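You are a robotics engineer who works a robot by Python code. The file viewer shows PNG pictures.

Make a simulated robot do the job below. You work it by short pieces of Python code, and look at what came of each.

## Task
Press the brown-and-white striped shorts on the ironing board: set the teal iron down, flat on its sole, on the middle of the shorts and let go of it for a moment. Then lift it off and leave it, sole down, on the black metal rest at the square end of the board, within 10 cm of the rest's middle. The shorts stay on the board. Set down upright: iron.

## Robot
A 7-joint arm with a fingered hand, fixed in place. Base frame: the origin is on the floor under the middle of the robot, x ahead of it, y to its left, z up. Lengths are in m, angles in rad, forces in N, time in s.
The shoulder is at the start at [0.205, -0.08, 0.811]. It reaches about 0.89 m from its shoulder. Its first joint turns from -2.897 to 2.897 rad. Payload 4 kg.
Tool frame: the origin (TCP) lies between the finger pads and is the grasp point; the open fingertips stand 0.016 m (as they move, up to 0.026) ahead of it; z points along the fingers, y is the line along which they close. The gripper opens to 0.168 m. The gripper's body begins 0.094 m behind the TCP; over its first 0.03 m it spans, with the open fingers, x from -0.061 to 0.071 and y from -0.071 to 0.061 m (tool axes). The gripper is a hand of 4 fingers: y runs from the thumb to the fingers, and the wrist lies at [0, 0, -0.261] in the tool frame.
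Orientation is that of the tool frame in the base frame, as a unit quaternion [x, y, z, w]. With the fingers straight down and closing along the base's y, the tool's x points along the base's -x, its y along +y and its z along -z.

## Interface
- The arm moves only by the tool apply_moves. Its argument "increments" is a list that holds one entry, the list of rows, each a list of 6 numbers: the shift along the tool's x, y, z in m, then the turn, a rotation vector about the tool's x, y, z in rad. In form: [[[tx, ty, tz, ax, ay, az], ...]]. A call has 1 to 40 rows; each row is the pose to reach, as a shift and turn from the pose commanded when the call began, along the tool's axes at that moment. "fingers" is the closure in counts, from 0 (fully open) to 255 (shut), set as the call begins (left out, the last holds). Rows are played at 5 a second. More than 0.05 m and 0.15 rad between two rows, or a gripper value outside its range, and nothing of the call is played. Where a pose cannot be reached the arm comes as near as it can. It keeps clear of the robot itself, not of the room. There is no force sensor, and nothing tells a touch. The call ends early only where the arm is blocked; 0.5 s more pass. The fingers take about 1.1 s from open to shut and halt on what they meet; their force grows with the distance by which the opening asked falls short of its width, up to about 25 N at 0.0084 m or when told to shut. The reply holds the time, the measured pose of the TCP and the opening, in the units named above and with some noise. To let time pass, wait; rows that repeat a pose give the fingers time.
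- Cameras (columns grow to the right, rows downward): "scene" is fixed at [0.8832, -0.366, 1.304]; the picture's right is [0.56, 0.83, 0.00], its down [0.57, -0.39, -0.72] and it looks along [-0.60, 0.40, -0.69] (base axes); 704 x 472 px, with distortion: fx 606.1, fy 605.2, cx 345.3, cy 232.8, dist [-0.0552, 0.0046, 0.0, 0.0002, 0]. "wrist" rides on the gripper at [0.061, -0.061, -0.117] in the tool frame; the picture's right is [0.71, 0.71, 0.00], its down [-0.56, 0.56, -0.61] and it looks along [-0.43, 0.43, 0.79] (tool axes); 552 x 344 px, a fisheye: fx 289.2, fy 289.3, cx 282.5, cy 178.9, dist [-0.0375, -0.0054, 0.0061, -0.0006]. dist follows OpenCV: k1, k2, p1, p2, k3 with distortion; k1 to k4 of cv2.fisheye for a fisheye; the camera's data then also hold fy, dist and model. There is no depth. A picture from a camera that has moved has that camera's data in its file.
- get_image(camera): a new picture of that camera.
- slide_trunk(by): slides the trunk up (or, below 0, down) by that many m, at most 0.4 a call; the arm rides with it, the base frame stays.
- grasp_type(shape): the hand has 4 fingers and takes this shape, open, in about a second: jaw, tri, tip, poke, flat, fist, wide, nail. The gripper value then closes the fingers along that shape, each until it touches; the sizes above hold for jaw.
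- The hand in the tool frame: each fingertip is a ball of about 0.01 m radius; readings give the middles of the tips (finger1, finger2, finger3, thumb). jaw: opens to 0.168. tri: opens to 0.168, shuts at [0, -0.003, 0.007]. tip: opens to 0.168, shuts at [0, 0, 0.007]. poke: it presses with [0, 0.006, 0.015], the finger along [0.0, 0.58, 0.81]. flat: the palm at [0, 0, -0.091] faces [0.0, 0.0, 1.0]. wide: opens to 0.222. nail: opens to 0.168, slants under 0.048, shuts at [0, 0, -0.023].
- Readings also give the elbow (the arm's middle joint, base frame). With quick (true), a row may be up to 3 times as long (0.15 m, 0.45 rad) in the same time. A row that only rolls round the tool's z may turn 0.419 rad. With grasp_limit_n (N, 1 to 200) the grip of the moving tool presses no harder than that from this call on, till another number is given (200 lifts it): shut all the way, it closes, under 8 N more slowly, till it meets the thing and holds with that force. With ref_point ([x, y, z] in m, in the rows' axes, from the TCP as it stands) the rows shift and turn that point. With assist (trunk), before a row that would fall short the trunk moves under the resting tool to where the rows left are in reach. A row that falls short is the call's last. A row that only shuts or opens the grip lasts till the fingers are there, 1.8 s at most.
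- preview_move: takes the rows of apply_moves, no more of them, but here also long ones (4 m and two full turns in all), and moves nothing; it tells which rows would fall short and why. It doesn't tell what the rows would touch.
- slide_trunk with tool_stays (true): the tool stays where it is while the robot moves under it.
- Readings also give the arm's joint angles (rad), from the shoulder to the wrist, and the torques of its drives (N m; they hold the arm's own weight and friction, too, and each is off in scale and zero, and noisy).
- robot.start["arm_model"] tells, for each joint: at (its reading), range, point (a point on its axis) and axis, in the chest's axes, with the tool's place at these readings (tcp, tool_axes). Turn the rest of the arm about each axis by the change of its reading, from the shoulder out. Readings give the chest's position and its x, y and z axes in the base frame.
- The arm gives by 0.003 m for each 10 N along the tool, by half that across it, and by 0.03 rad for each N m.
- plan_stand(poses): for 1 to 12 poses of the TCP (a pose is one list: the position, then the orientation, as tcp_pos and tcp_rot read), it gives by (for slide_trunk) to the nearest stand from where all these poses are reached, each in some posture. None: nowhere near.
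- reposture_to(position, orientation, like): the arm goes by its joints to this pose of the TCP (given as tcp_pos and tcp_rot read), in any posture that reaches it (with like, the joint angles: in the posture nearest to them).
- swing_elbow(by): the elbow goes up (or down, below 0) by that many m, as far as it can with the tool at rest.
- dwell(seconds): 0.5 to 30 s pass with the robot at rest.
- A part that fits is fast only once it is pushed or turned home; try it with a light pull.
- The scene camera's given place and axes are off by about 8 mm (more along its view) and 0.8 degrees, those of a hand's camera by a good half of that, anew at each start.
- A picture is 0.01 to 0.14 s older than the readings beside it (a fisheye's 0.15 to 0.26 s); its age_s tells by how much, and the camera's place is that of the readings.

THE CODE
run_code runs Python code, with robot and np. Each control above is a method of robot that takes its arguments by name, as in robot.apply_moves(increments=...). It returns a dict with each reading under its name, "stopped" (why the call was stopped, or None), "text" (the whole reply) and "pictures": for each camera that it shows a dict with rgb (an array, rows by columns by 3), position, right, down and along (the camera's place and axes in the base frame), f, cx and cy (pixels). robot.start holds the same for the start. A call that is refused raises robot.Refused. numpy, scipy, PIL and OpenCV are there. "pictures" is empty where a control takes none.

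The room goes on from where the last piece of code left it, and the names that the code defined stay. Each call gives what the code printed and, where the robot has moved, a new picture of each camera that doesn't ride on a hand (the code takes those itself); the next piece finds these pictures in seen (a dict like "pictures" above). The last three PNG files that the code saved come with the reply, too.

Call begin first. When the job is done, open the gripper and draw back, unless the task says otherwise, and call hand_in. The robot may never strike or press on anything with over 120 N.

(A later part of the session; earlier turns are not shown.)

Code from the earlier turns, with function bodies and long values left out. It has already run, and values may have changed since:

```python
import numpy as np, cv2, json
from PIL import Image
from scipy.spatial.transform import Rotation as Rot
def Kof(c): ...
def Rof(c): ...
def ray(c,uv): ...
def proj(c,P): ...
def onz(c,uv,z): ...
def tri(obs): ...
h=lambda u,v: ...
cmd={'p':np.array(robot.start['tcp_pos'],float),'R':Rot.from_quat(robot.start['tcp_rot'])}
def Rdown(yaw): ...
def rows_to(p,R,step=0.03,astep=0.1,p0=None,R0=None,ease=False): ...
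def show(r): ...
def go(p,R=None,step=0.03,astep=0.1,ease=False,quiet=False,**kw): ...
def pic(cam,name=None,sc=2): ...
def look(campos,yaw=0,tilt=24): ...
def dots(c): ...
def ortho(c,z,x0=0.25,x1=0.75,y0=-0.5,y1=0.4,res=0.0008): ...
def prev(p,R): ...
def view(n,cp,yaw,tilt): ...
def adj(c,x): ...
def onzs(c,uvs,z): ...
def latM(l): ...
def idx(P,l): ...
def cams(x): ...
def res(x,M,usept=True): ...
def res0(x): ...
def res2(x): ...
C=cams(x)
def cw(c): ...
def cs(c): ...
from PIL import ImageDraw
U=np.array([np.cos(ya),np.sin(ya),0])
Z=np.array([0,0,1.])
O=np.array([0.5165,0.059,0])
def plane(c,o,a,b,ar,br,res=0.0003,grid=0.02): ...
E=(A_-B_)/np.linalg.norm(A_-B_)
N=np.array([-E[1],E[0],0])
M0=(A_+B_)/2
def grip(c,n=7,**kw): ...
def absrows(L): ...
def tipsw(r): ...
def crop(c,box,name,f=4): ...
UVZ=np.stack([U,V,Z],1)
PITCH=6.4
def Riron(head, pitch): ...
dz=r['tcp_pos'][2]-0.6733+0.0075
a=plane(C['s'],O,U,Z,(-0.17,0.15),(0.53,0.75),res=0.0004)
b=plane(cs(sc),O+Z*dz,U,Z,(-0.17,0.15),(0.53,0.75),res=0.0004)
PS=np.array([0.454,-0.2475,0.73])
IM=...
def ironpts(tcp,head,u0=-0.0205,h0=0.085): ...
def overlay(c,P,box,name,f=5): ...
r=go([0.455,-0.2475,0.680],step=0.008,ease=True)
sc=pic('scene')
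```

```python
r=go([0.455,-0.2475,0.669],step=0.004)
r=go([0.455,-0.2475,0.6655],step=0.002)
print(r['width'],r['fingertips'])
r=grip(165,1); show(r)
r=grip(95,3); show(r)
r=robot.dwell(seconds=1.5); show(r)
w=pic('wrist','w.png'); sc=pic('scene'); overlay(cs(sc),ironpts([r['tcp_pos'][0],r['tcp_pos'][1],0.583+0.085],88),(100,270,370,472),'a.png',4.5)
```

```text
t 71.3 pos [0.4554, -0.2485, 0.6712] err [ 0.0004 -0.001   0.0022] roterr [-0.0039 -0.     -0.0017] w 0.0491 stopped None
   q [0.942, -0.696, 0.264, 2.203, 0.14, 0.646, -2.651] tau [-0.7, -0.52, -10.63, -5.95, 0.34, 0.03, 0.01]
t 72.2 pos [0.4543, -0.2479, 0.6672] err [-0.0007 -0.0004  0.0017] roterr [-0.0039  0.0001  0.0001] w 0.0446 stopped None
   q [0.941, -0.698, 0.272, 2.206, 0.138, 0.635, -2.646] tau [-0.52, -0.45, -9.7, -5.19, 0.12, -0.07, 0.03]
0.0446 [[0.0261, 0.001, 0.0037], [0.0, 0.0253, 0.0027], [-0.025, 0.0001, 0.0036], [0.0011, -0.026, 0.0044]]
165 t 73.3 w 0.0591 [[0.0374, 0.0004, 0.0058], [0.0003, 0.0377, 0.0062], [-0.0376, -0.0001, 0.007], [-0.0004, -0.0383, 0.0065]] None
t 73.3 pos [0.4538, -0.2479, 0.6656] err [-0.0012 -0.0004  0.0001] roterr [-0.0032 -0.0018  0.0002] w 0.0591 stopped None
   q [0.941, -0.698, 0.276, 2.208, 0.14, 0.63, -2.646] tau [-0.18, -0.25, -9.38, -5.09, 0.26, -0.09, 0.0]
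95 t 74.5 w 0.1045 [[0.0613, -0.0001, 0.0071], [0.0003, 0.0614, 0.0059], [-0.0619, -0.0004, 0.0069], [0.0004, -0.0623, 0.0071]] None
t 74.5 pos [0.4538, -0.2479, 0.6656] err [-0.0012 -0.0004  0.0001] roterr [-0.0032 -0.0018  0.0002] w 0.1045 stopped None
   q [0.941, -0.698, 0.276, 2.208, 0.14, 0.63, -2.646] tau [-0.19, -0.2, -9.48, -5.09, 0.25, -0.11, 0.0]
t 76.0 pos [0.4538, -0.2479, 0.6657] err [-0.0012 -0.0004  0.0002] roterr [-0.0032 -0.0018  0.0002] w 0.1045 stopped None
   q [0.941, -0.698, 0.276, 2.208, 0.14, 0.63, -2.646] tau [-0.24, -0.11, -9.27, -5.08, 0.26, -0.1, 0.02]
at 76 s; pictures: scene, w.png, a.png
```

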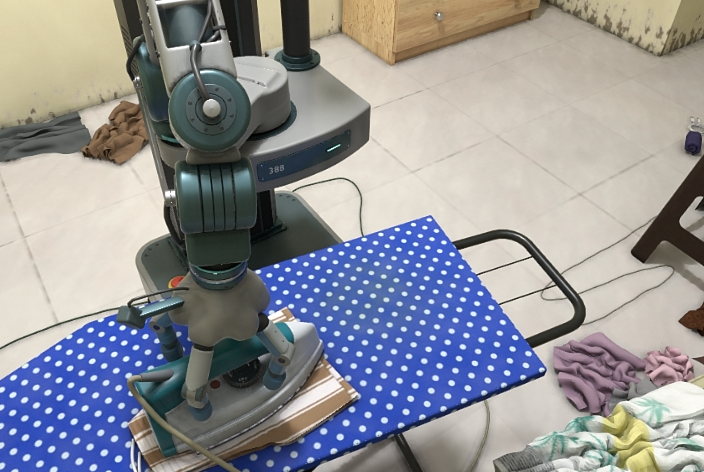

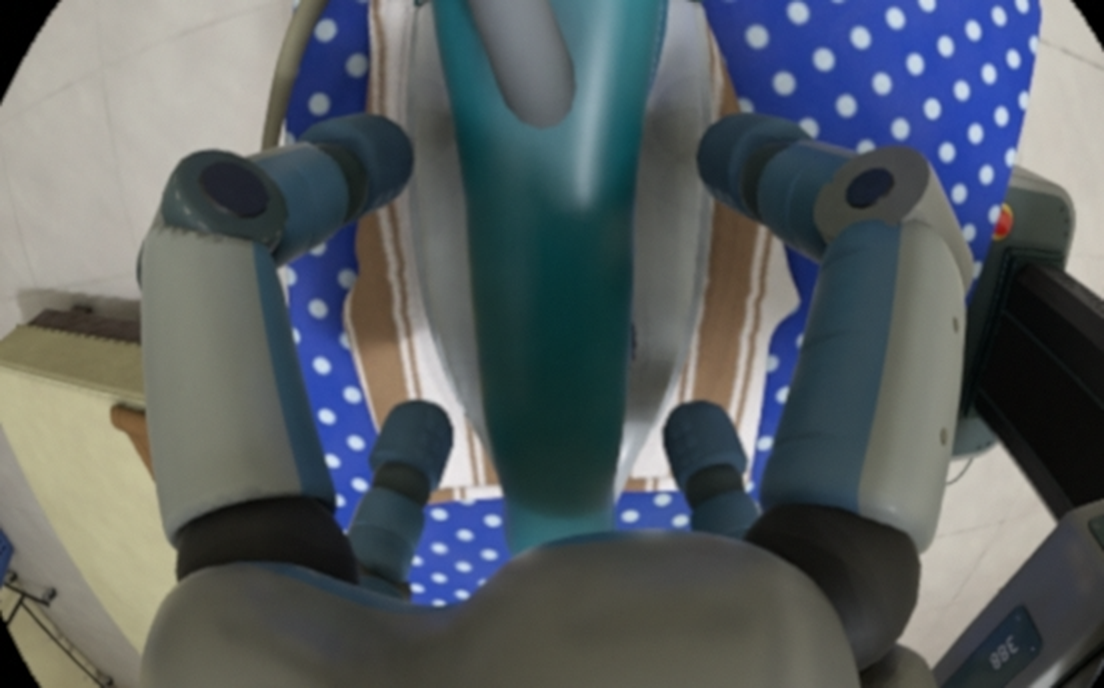

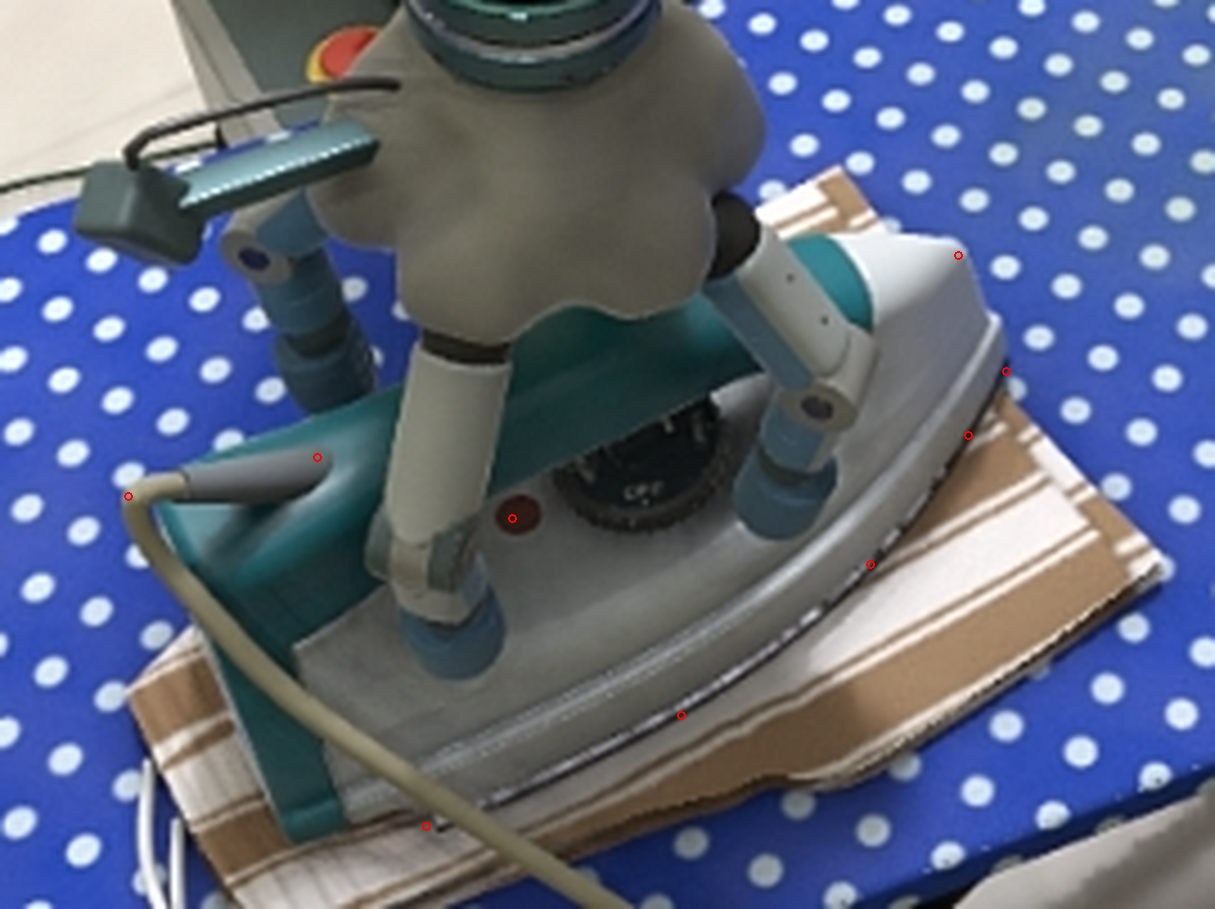

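```python
r=go([0.455,-0.2465,0.6705],step=0.003,fingers=150)
r=grip(170,2); r=grip(185,4); show(r)
r=go([0.455,-0.2465,0.695],step=0.006,ease=True); print(r['width'],r['fingertips'])
w=pic('wrist','w.png'); sc=pic('scene'); overlay(cs(sc),ironpts(r['tcp_pos'],88),(100,270,370,472),'a.png',4.5)
```

```text
t 76.9 pos [0.4535, -0.2471, 0.6701] err [-0.0015 -0.0006 -0.0004] roterr [-0.0032 -0.0018  0.0002] w 0.0711 stopped None
   q [0.937, -0.7, 0.26, 2.208, 0.141, 0.644, -2.642] tau [-0.35, -0.17, -8.91, -5.29, 0.27, -0.08, -0.01]
170 t 77.7 w 0.0564 [[0.0355, 0.0005, 0.0064], [-0.0002, 0.0364, 0.0067], [-0.0364, 0.0006, 0.006], [-0.0004, -0.0366, 0.0061]] None
185 t 79.2 w 0.0445 [[0.0274, 0.0002, 0.0047], [0.0, 0.0288, 0.0045], [-0.0273, 0.0003, 0.0049], [0.0002, -0.031, 0.0055]] None
t 79.2 pos [0.4544, -0.2458, 0.6703] err [-0.0006  0.0007 -0.0002] roterr [-0.0032 -0.0018  0.0002] w 0.0445 stopped None
   q [0.937, -0.7, 0.264, 2.208, 0.14, 0.642, -2.642] tau [-0.13, -0.2, -9.92, -5.44, 0.32, 0.02, 0.01]
t 81.4 pos [0.4551, -0.248, 0.6929] err [ 0.0001 -0.0015 -0.0021] roterr [-0.0002  0.0014 -0.0018] w 0.0468 stopped None
   q [0.937, -0.698, 0.201, 2.19, 0.147, 0.724, -2.658] tau [-0.28, -0.07, -10.96, -7.2, 0.52, -0.11, 0.02]
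0.0468 [[0.0342, -0.0002, 0.0068], [-0.0002, 0.0348, 0.0071], [-0.0338, 0.0009, 0.008], [-0.0006, -0.0335, 0.0079]]
at 81 s; pictures: scene, w.png, a.png
```

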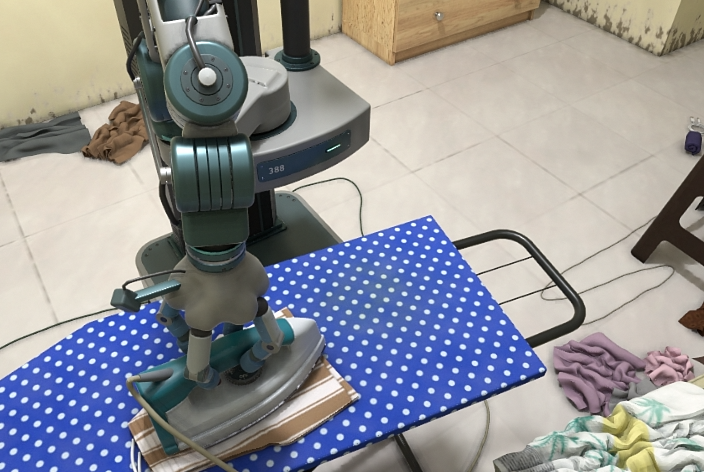

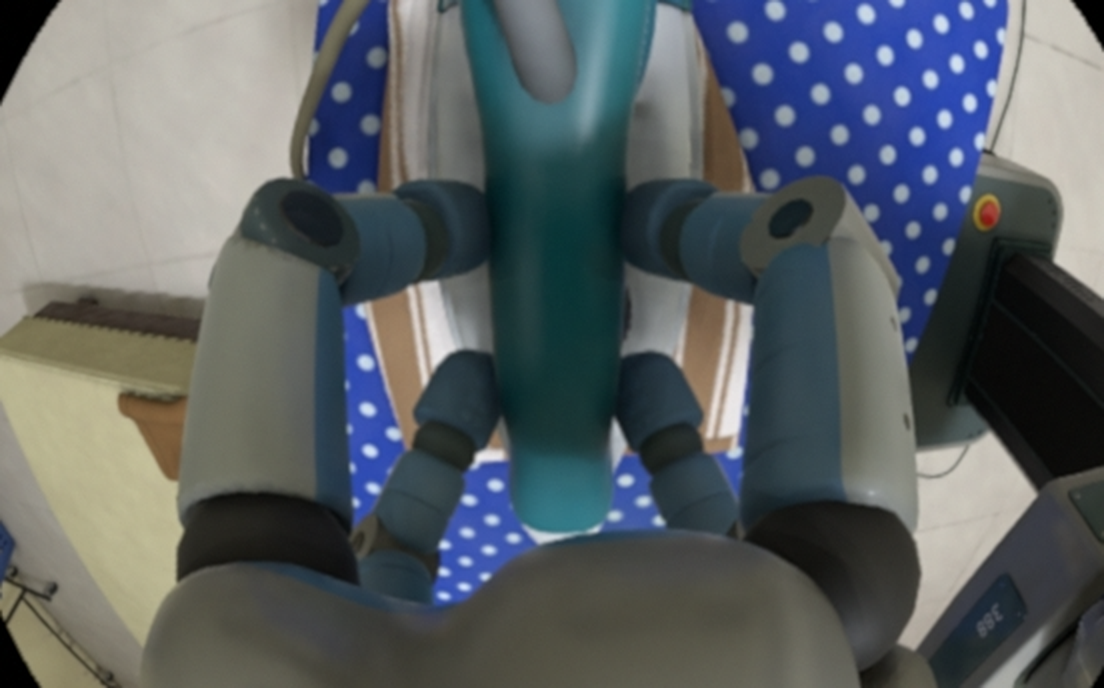

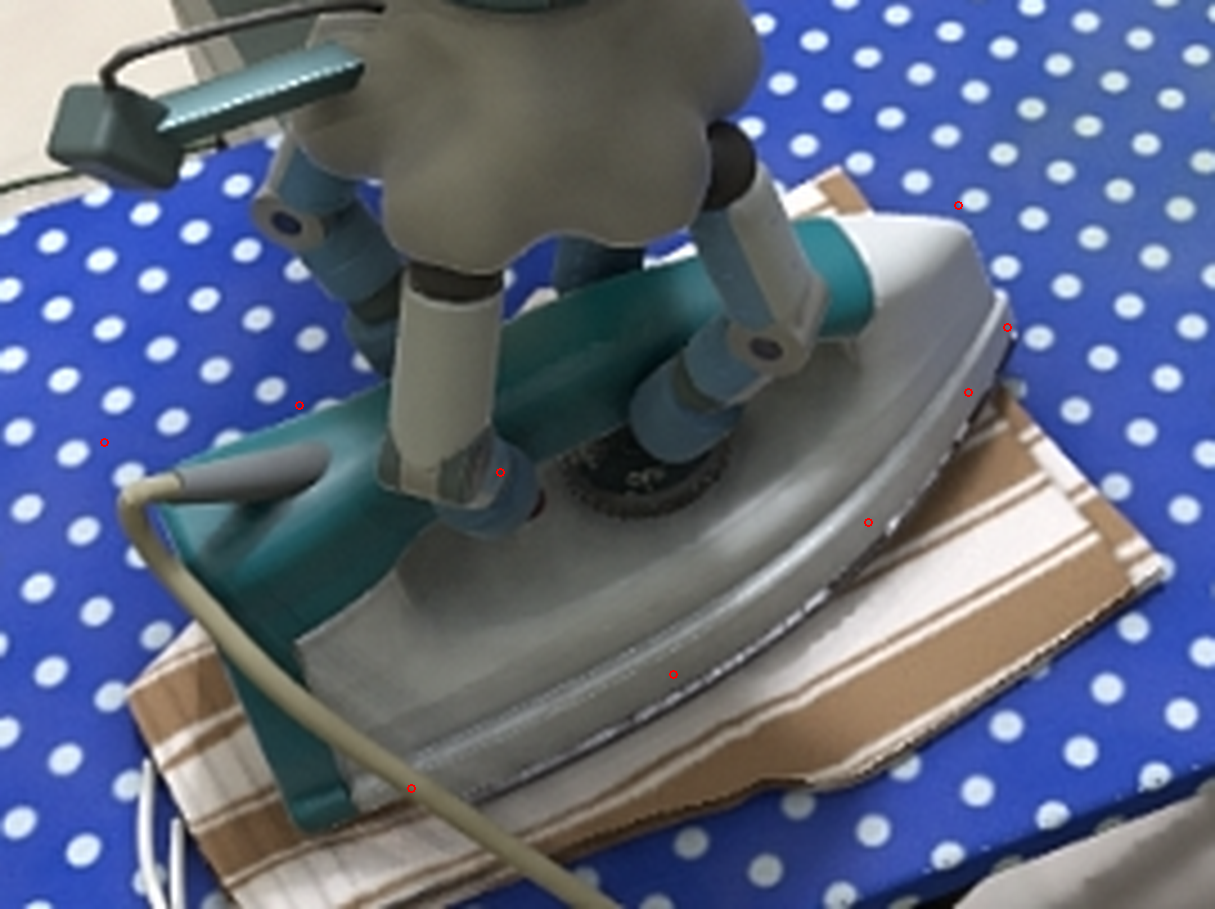

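```python
r=go([0.455,-0.2465,0.683],step=0.005); print(r['width'],r['fingertips'])
r=go([0.455,-0.2465,0.672],step=0.005,fingers=160); print(r['width'],r['fingertips'])
r=grip(200,6); show(r)
r=go([0.455,-0.2465,0.695],step=0.006,ease=True); print(r['width'],r['fingertips'])
w=pic('wrist','w.png'); sc=pic('scene'); overlay(cs(sc),ironpts(r['tcp_pos'],88),(100,270,370,472),'a.png',4.5)
```

```text
t 82.6 pos [0.4558, -0.2455, 0.6871] err [0.0008 0.001  0.0041] roterr [-0.0046  0.0019  0.    ] w 0.0476 stopped None
   q [0.932, -0.698, 0.22, 2.194, 0.147, 0.7, -2.651] tau [0.1, 0.14, -7.24, -4.74, 0.04, -0.5, -0.01]
0.0476 [[0.0342, -0.0002, 0.0068], [-0.0002, 0.0348, 0.0071], [-0.0338, 0.0009, 0.008], [-0.0006, -0.0335, 0.0079]]
t 83.5 pos [0.4562, -0.2473, 0.6719] err [ 0.0012 -0.0008 -0.0001] roterr [ 0.0006 -0.0003  0.0001] w 0.0625 stopped None
   q [0.935, -0.695, 0.258, 2.203, 0.14, 0.654, -2.649] tau [0.19, -0.13, -9.6, -4.9, 0.14, -0.16, 0.01]
0.0625 [[0.0405, 0.0, 0.0075], [0.0006, 0.0412, 0.007], [-0.0415, -0.0004, 0.0063], [0.0009, -0.0412, 0.0074]]
200 t 85.6 w 0.04 [[0.0225, -0.0004, 0.0044], [-0.0008, 0.0213, 0.0027], [-0.0217, 0.0, 0.0023], [0.0002, -0.0251, 0.0042]] None
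t 85.6 pos [0.4549, -0.2458, 0.6698] err [-0.0001  0.0007 -0.0022] roterr [ 0.0017  0.0023 -0.    ] w 0.04 stopped None
   q [0.937, -0.695, 0.264, 2.204, 0.138, 0.648, -2.649] tau [-0.06, -0.05, -11.82, -6.76, 0.56, -0.12, 0.04]
t 87.3 pos [0.4553, -0.2475, 0.6921] err [ 0.0003 -0.001  -0.0029] roterr [ 0.0017  0.0023 -0.    ] w 0.0406 stopped None
   q [0.934, -0.695, 0.202, 2.189, 0.148, 0.724, -2.66] tau [-0.22, -0.2, -11.09, -7.33, 0.55, -0.16, 0.05]
0.0406 [[0.0199, 0.0006, 0.0027], [0.0001, 0.0219, 0.0026], [-0.0217, 0.0, 0.0023], [-0.0008, -0.0215, 0.0023]]
at 87 s; pictures: scene, w.png, a.png
```

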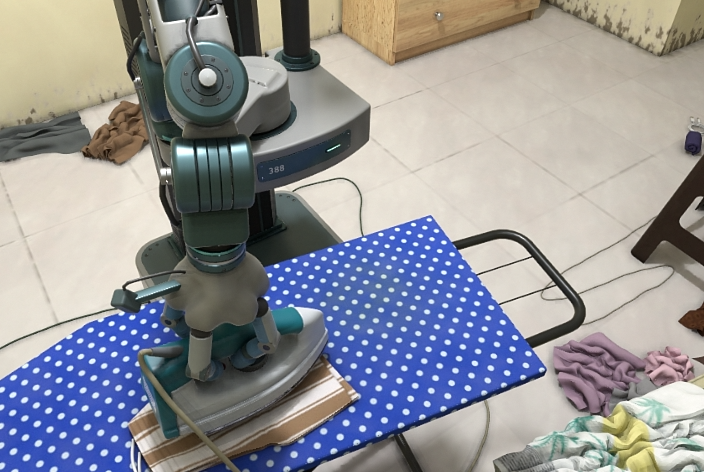

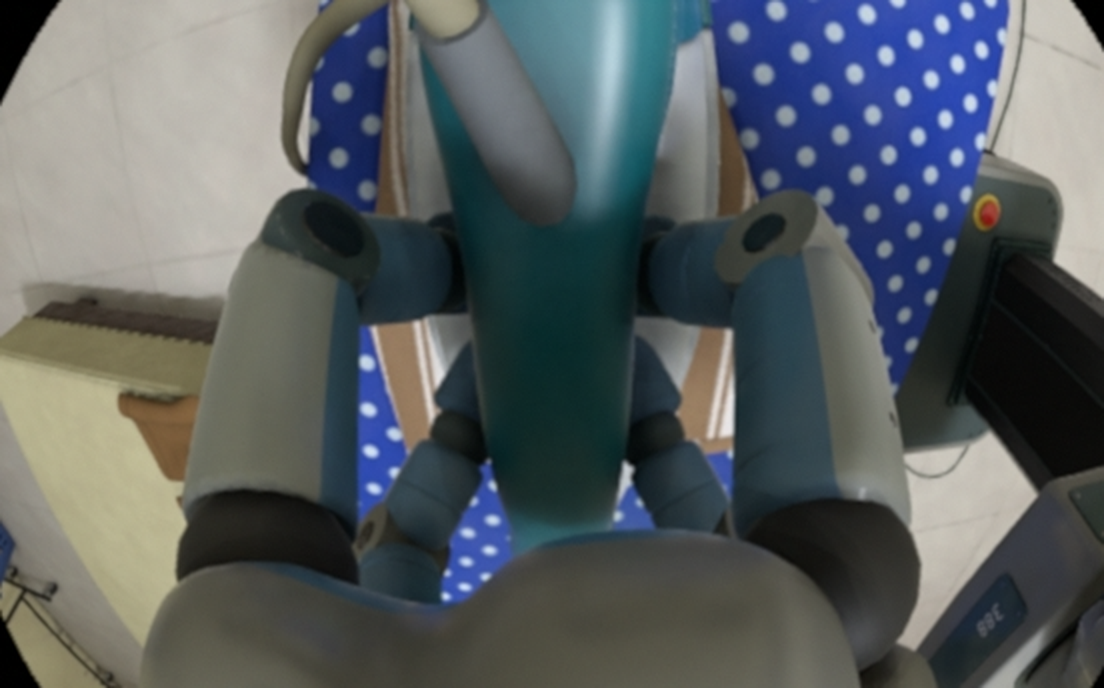

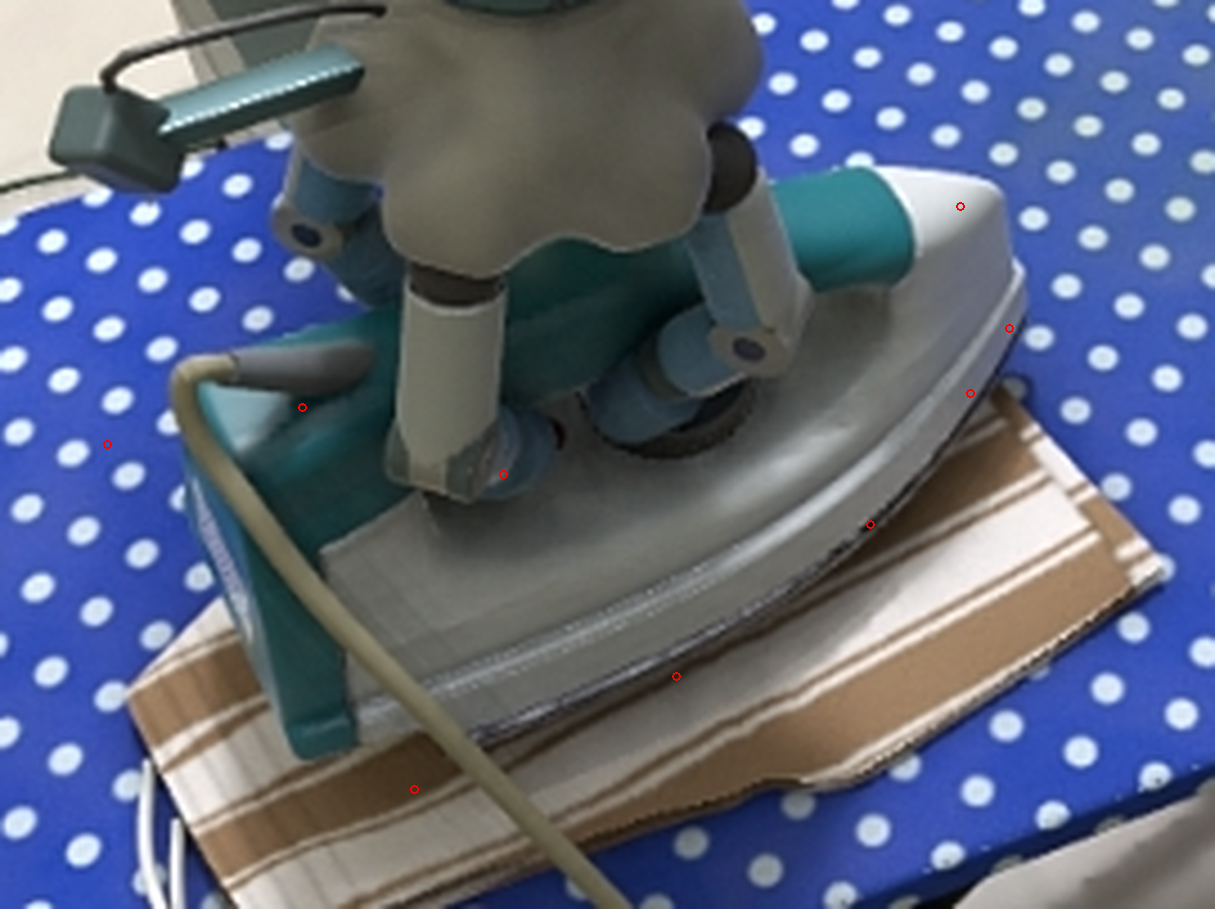

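```python
r=go([0.455,-0.2465,0.72],step=0.008,ease=True); print(r['width'],r['fingertips'])
PB=O+U*(-0.038)+Z*0.72
r=go(PB,Riron(36.5,PITCH),step=0.016,astep=0.05,ease=True); print(r['width'],r['fingertips'])
r=robot.dwell(seconds=0.5)
w=pic('wrist','w.png'); sc=pic('scene','s.png')
dz=r['tcp_pos'][2]-0.579-0.075
a=plane(C['s'],O,U,Z,(-0.17,0.15),(0.53,0.75),res=0.0004); b=plane(cs(sc),O+Z*dz,U,Z,(-0.17,0.15),(0.53,0.75),res=0.0004)
Image.fromarray(np.vstack([a,b])).save('b.png'); print((np.array(r['tcp_pos'])-O)@UVZ)
```

```text
t 89.0 pos [0.4538, -0.2487, 0.7216] err [-0.0012 -0.0022  0.0016] roterr [-0.0002  0.0017  0.0026] w 0.0404 stopped None
   q [0.934, -0.695, 0.134, 2.161, 0.162, 0.82, -2.681] tau [-0.05, 0.2, -10.75, -8.3, 0.57, -0.08, -0.01]
0.0404 [[0.0199, 0.0006, 0.0027], [0.0, 0.0204, 0.0027], [-0.0217, 0.0, 0.0023], [-0.0008, -0.0215, 0.0023]]
t 94.9 pos [0.4868, 0.036, 0.7195] err [ 0.0008 -0.0004 -0.0005] roterr [0.0035 0.0054 0.0057] w 0.0399 stopped None
   q [0.291, -0.635, 0.133, 2.161, 0.051, 0.958, -1.121] tau [-0.16, -0.29, -10.6, -7.35, 0.0, 0.48, 0.05]
0.0399 [[0.0219, -0.0002, 0.0044], [-0.0003, 0.0227, 0.0035], [-0.0217, 0.0, 0.0023], [0.0, -0.0223, 0.003]]
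[-0.0376 -0.0008  0.7195]
at 95 s; pictures: scene, w.png, s.png, b.png
```

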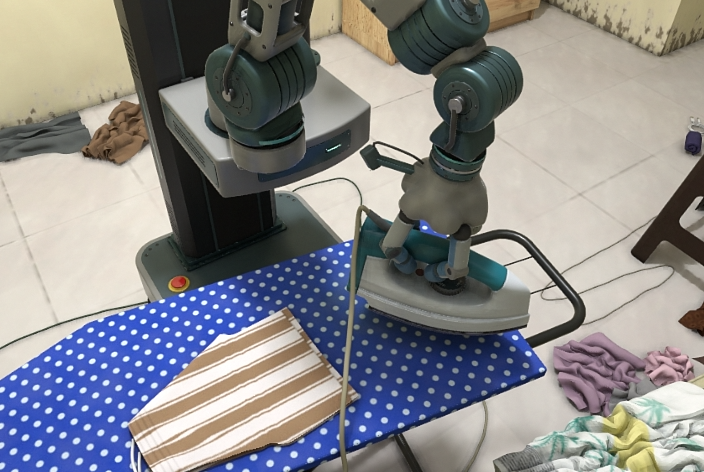

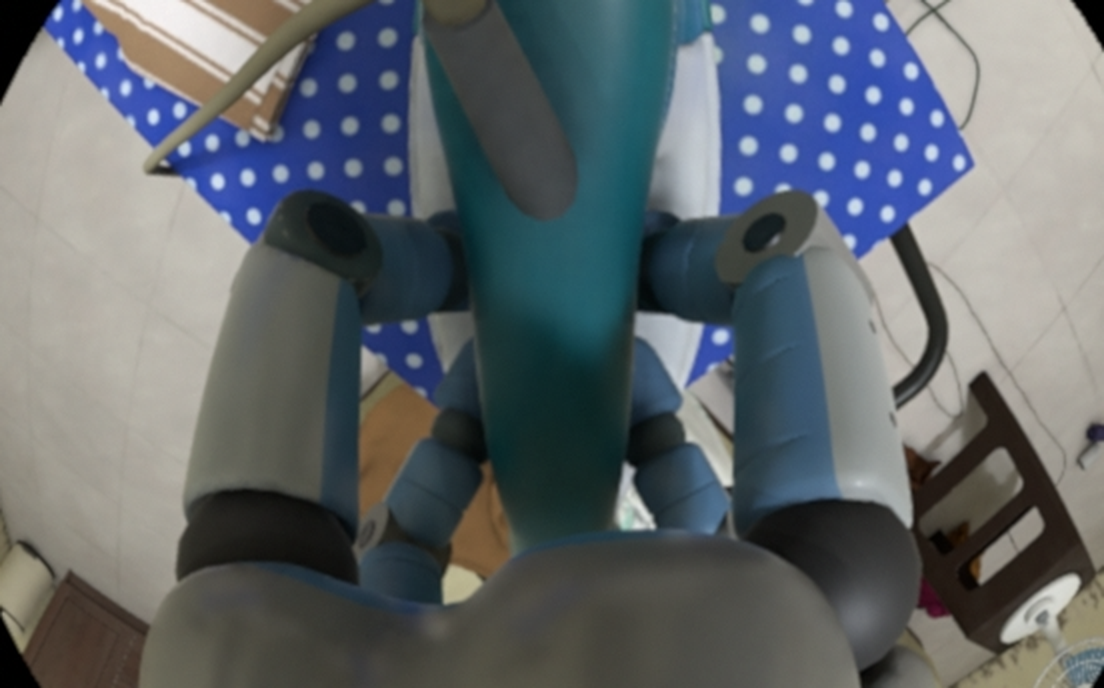

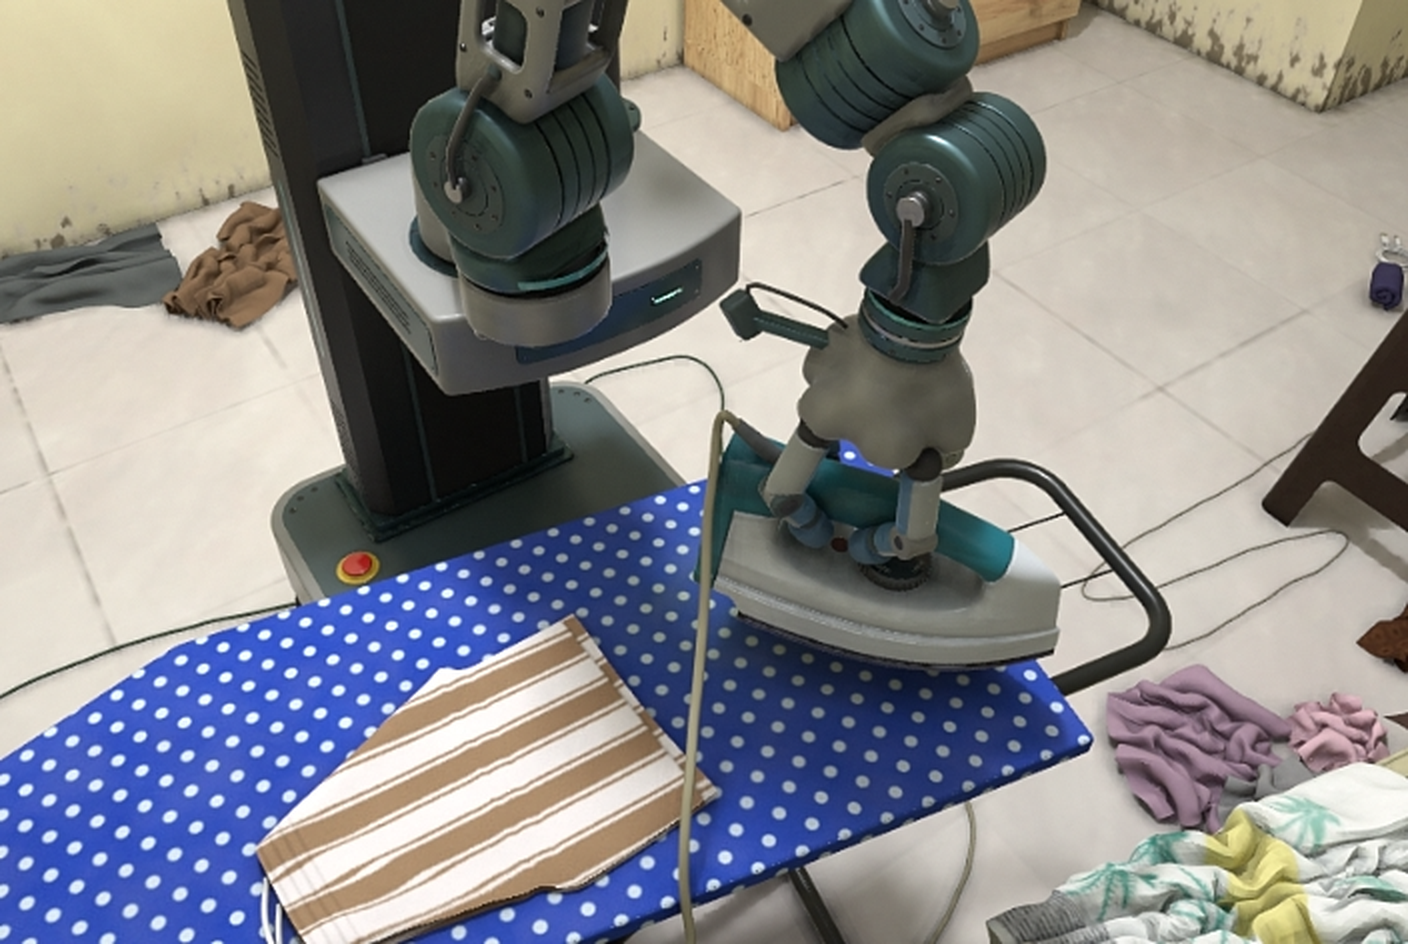

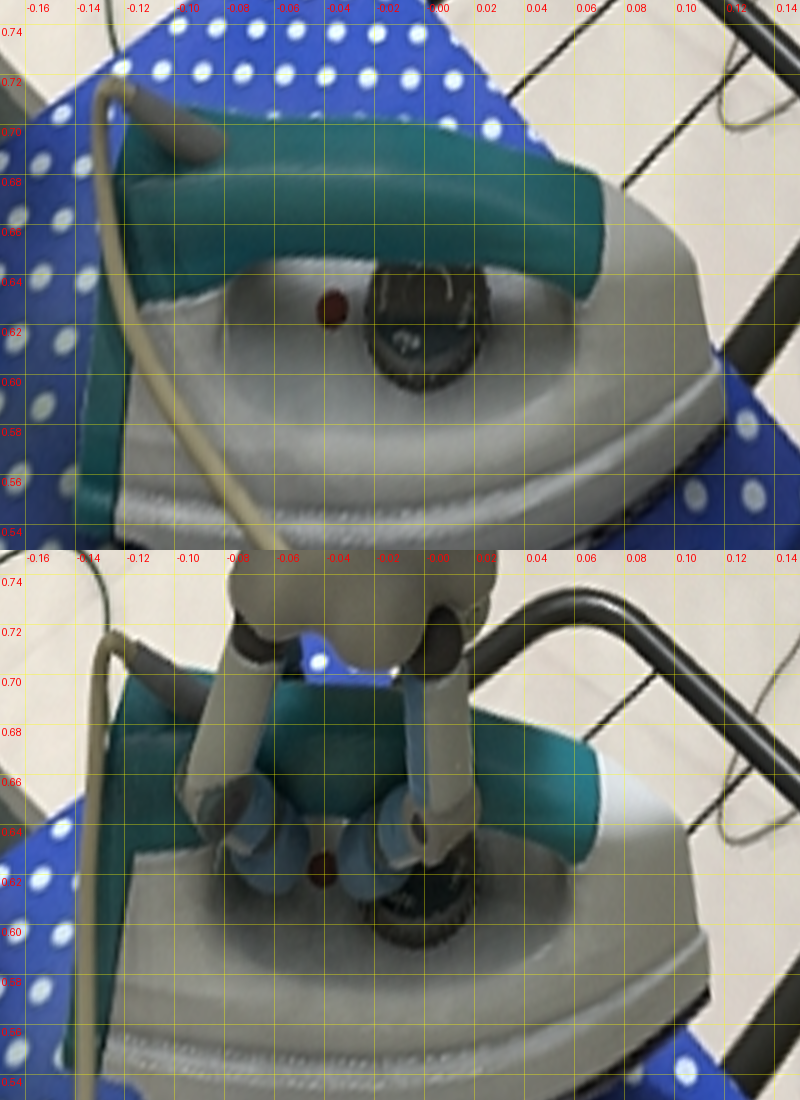

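```python
HR=np.degrees(np.arctan2(E[1],E[0])); P0=5.2
PR=M0+E*(-0.0094)+N*0.068
ENZ=np.stack([E,N,Z],1)
L=[(PR+Z*0.72,Riron(HR,P0)),(PR+Z*0.62,Riron(HR,2.7))]
print(robot.preview_move(increments=[absrows(L)])['text'])
r=go(PR+Z*0.72,Riron(HR,P0),step=0.014,astep=0.045,ease=True); print(r['width'],r['fingertips'])
r=robot.dwell(seconds=0.5)
def ironpts(tcp,head,u0=-0.034,h0=0.078,up=0):
    a=np.radians(head); u=np.array([np.cos(a),np.sin(a),0]); v=np.array([-np.sin(a),np.cos(a),0])
    Rr=Rot.from_rotvec(-v*np.radians(up))
    return np.array([np.array(tcp)+Rr.apply(u*(p[0]-u0)+v*p[1]+Z*(p[2]-h0)) for p in IM.values()])
w=pic('wrist','w.png'); sc=pic('scene','s.png'); overlay(cs(sc),ironpts(r['tcp_pos'],HR),(420,130,650,370),'a.png',4.5)
```

```text
every row is in reach
fingertips at the last pose, as now bent (base frame): [[0.475, 0.261, 0.617], [0.505, 0.255, 0.616], [0.498, 0.226, 0.616], [0.468, 0.23, 0.617]]
t 101.7 pos [0.4872, 0.2442, 0.7195] err [ 0.0002  0.0012 -0.0005] roterr [-0.0039 -0.0034 -0.0013] w 0.0403 stopped None
   q [-0.173, -0.438, 0.283, 1.953, -0.112, 0.965, 0.115] tau [-0.24, -0.28, -12.62, -7.95, -0.41, 0.31, 0.05]
0.0403 [[0.0205, 0.001, 0.0028], [-0.0003, 0.0227, 0.0035], [-0.0197, -0.0007, 0.0034], [0.0002, -0.0229, 0.003]]
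at 102 s; pictures: scene, w.png, s.png, a.png
```

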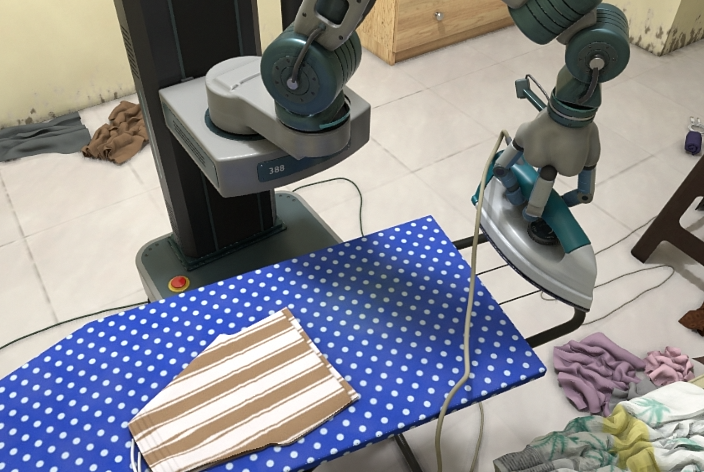

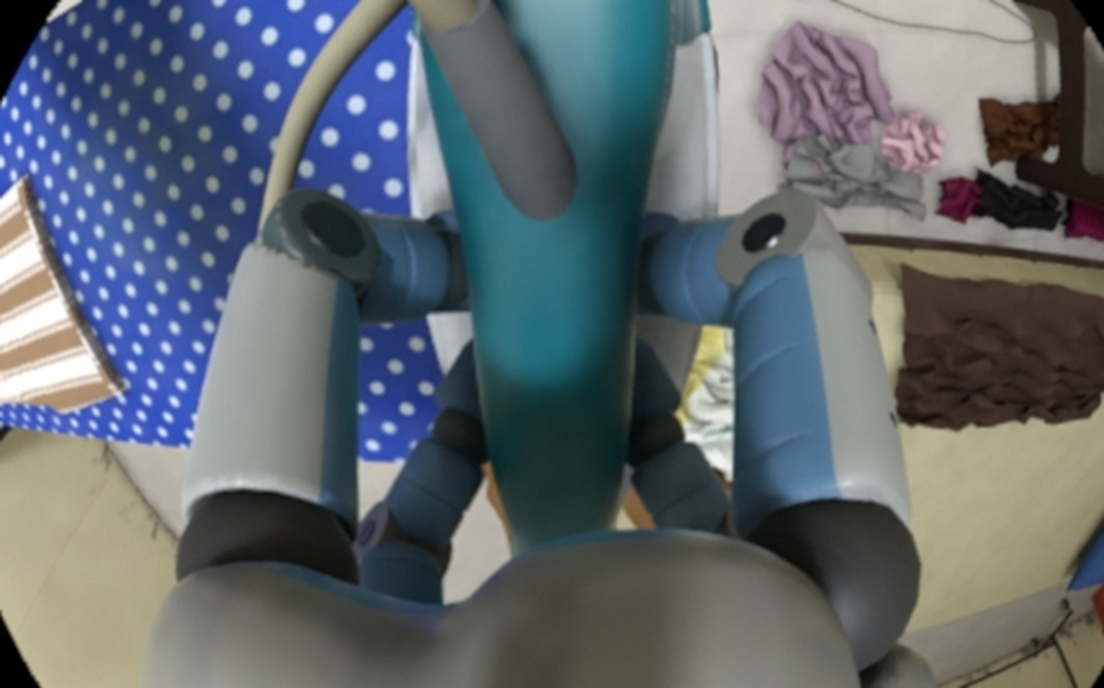

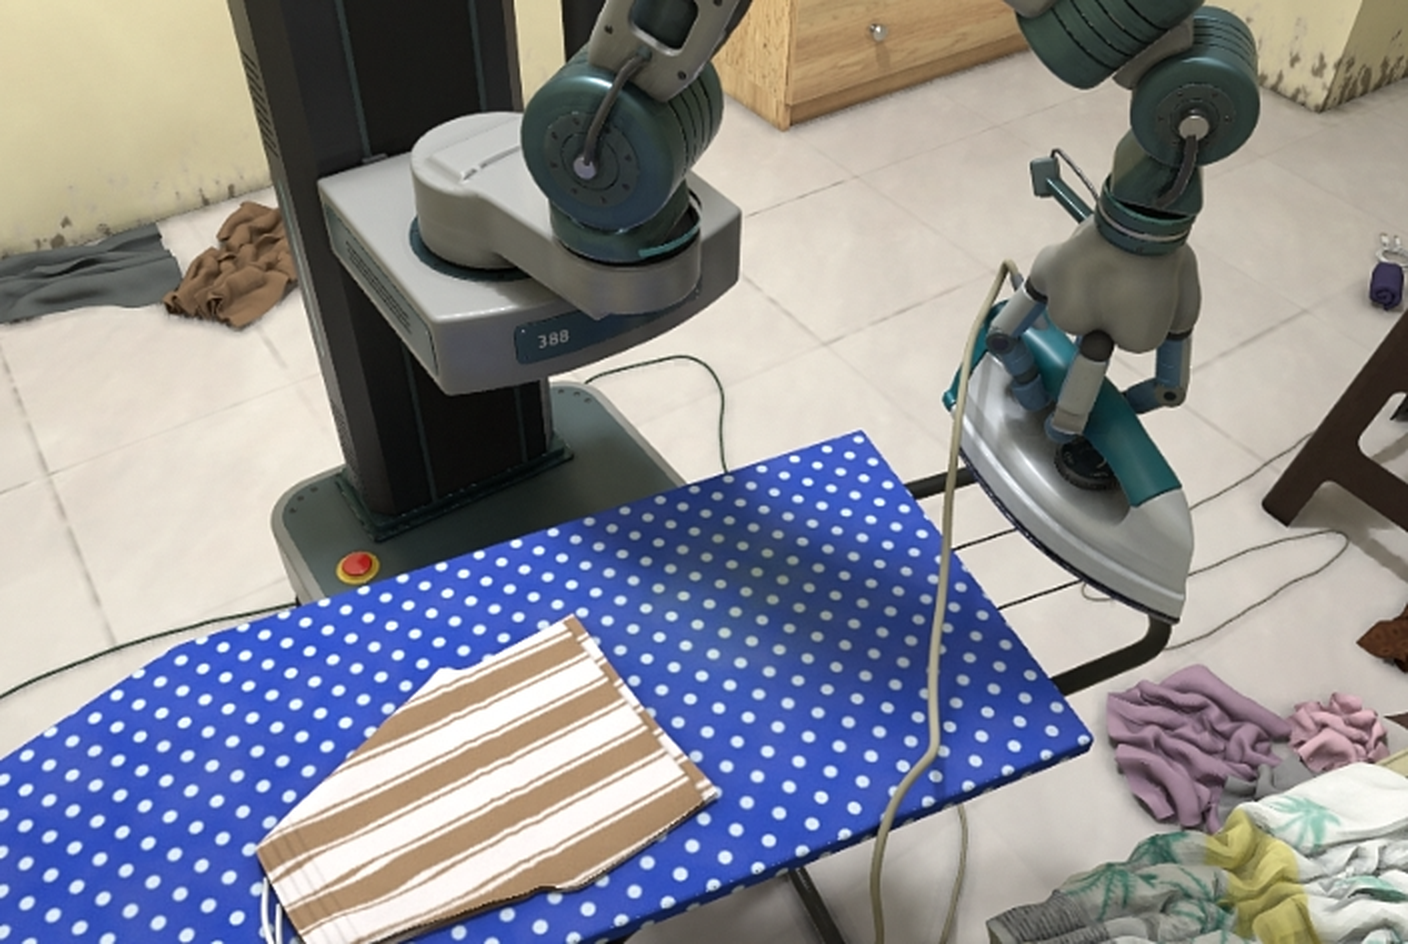

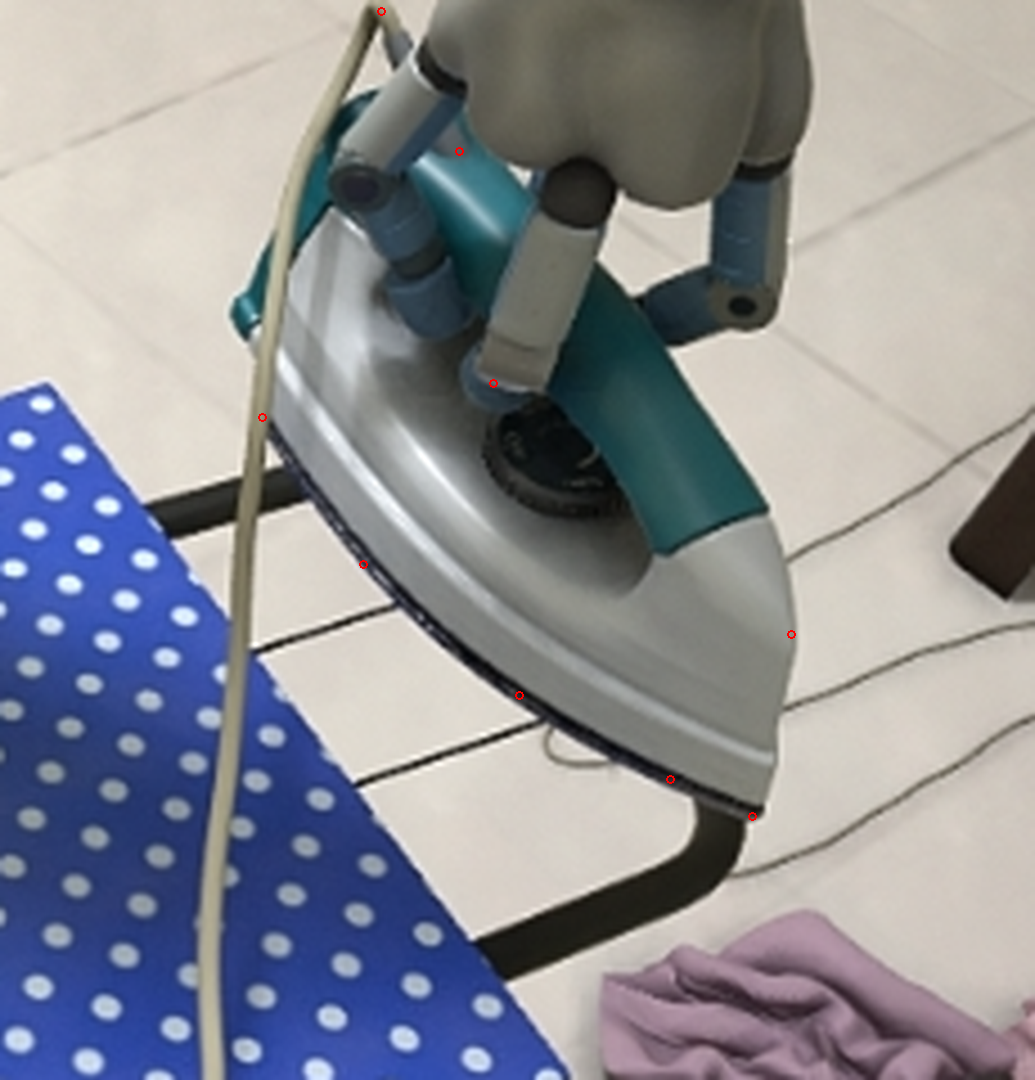

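```python
r=go(PR+Z*0.648,Riron(HR,3.2),step=0.01,ease=True); print(r['width'],r['fingertips'])
w=pic('wrist','w.png'); sc=pic('scene'); overlay(cs(sc),ironpts(r['tcp_pos'],HR,up=2),(420,150,650,390),'a.png',4.5)
for z in [0.643,0.639,0.636,0.633]:
    r=go(PR+Z*z,step=0.003); print('   ',r['width'],(np.array(r['tcp_pos'])-M0)@ENZ)
    if r['joint torques'][3]>-5.6: break
sc=pic('scene'); overlay(cs(sc),ironpts(r['tcp_pos'],HR,up=2),(420,150,650,390),'b.png',4.5)
```

```text
t 105.2 pos [0.4868, 0.2443, 0.6476] err [-0.0002  0.0013 -0.0004] roterr [ 0.0004  0.0049 -0.0032] w 0.0395 stopped None
   q [-0.178, -0.459, 0.433, 2.035, -0.058, 0.716, 0.091] tau [-0.09, -0.3, -13.44, -6.41, -0.21, 0.14, 0.05]
0.0395 [[0.0217, 0.0003, 0.0046], [-0.0003, 0.0227, 0.0035], [-0.0197, -0.0007, 0.0034], [0.0007, -0.0216, 0.0038]]
t 106.1 pos [0.4869, 0.2427, 0.6424] err [-0.0001 -0.0003 -0.0006] roterr [ 0.0004  0.0049 -0.0032] w 0.0395 stopped None
   q [-0.178, -0.457, 0.449, 2.033, -0.056, 0.702, 0.089] tau [-0.27, -0.17, -13.78, -6.52, -0.2, 0.15, 0.03]
    0.0395 [-0.0095  0.0677  0.6424]
t 107.0 pos [0.4863, 0.2448, 0.6377] err [-0.0007  0.0018 -0.0013] roterr [ 0.0004  0.0049 -0.0032] w 0.0391 stopped None
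   q [-0.18, -0.459, 0.459, 2.035, -0.056, 0.688, 0.093] tau [-0.29, -0.06, -13.86, -6.45, -0.21, 0.2, 0.02]
    0.0391 [-0.0105  0.0696  0.6377]
t 107.9 pos [0.4877, 0.2421, 0.6349] err [ 0.0007 -0.0009 -0.0011] roterr [-0.0032  0.0023 -0.0031] w 0.0395 stopped None
   q [-0.18, -0.459, 0.466, 2.037, -0.054, 0.679, 0.089] tau [-0.23, -0.29, -13.53, -6.0, -0.15, 0.09, 0.02]
    0.0395 [-0.0085  0.0672  0.6349]
t 108.8 pos [0.487, 0.2441, 0.634] err [-0.      0.0011  0.001 ] roterr [-0.0032  0.0023 -0.0014] w 0.0398 stopped None
   q [-0.18, -0.459, 0.471, 2.039, -0.051, 0.672, 0.089] tau [-0.23, -0.07, -13.29, -5.86, -0.1, 0.11, 0.01]
    0.0398 [-0.0096  0.0691  0.634 ]
at 109 s; pictures: scene, w.png, a.png, b.png
```

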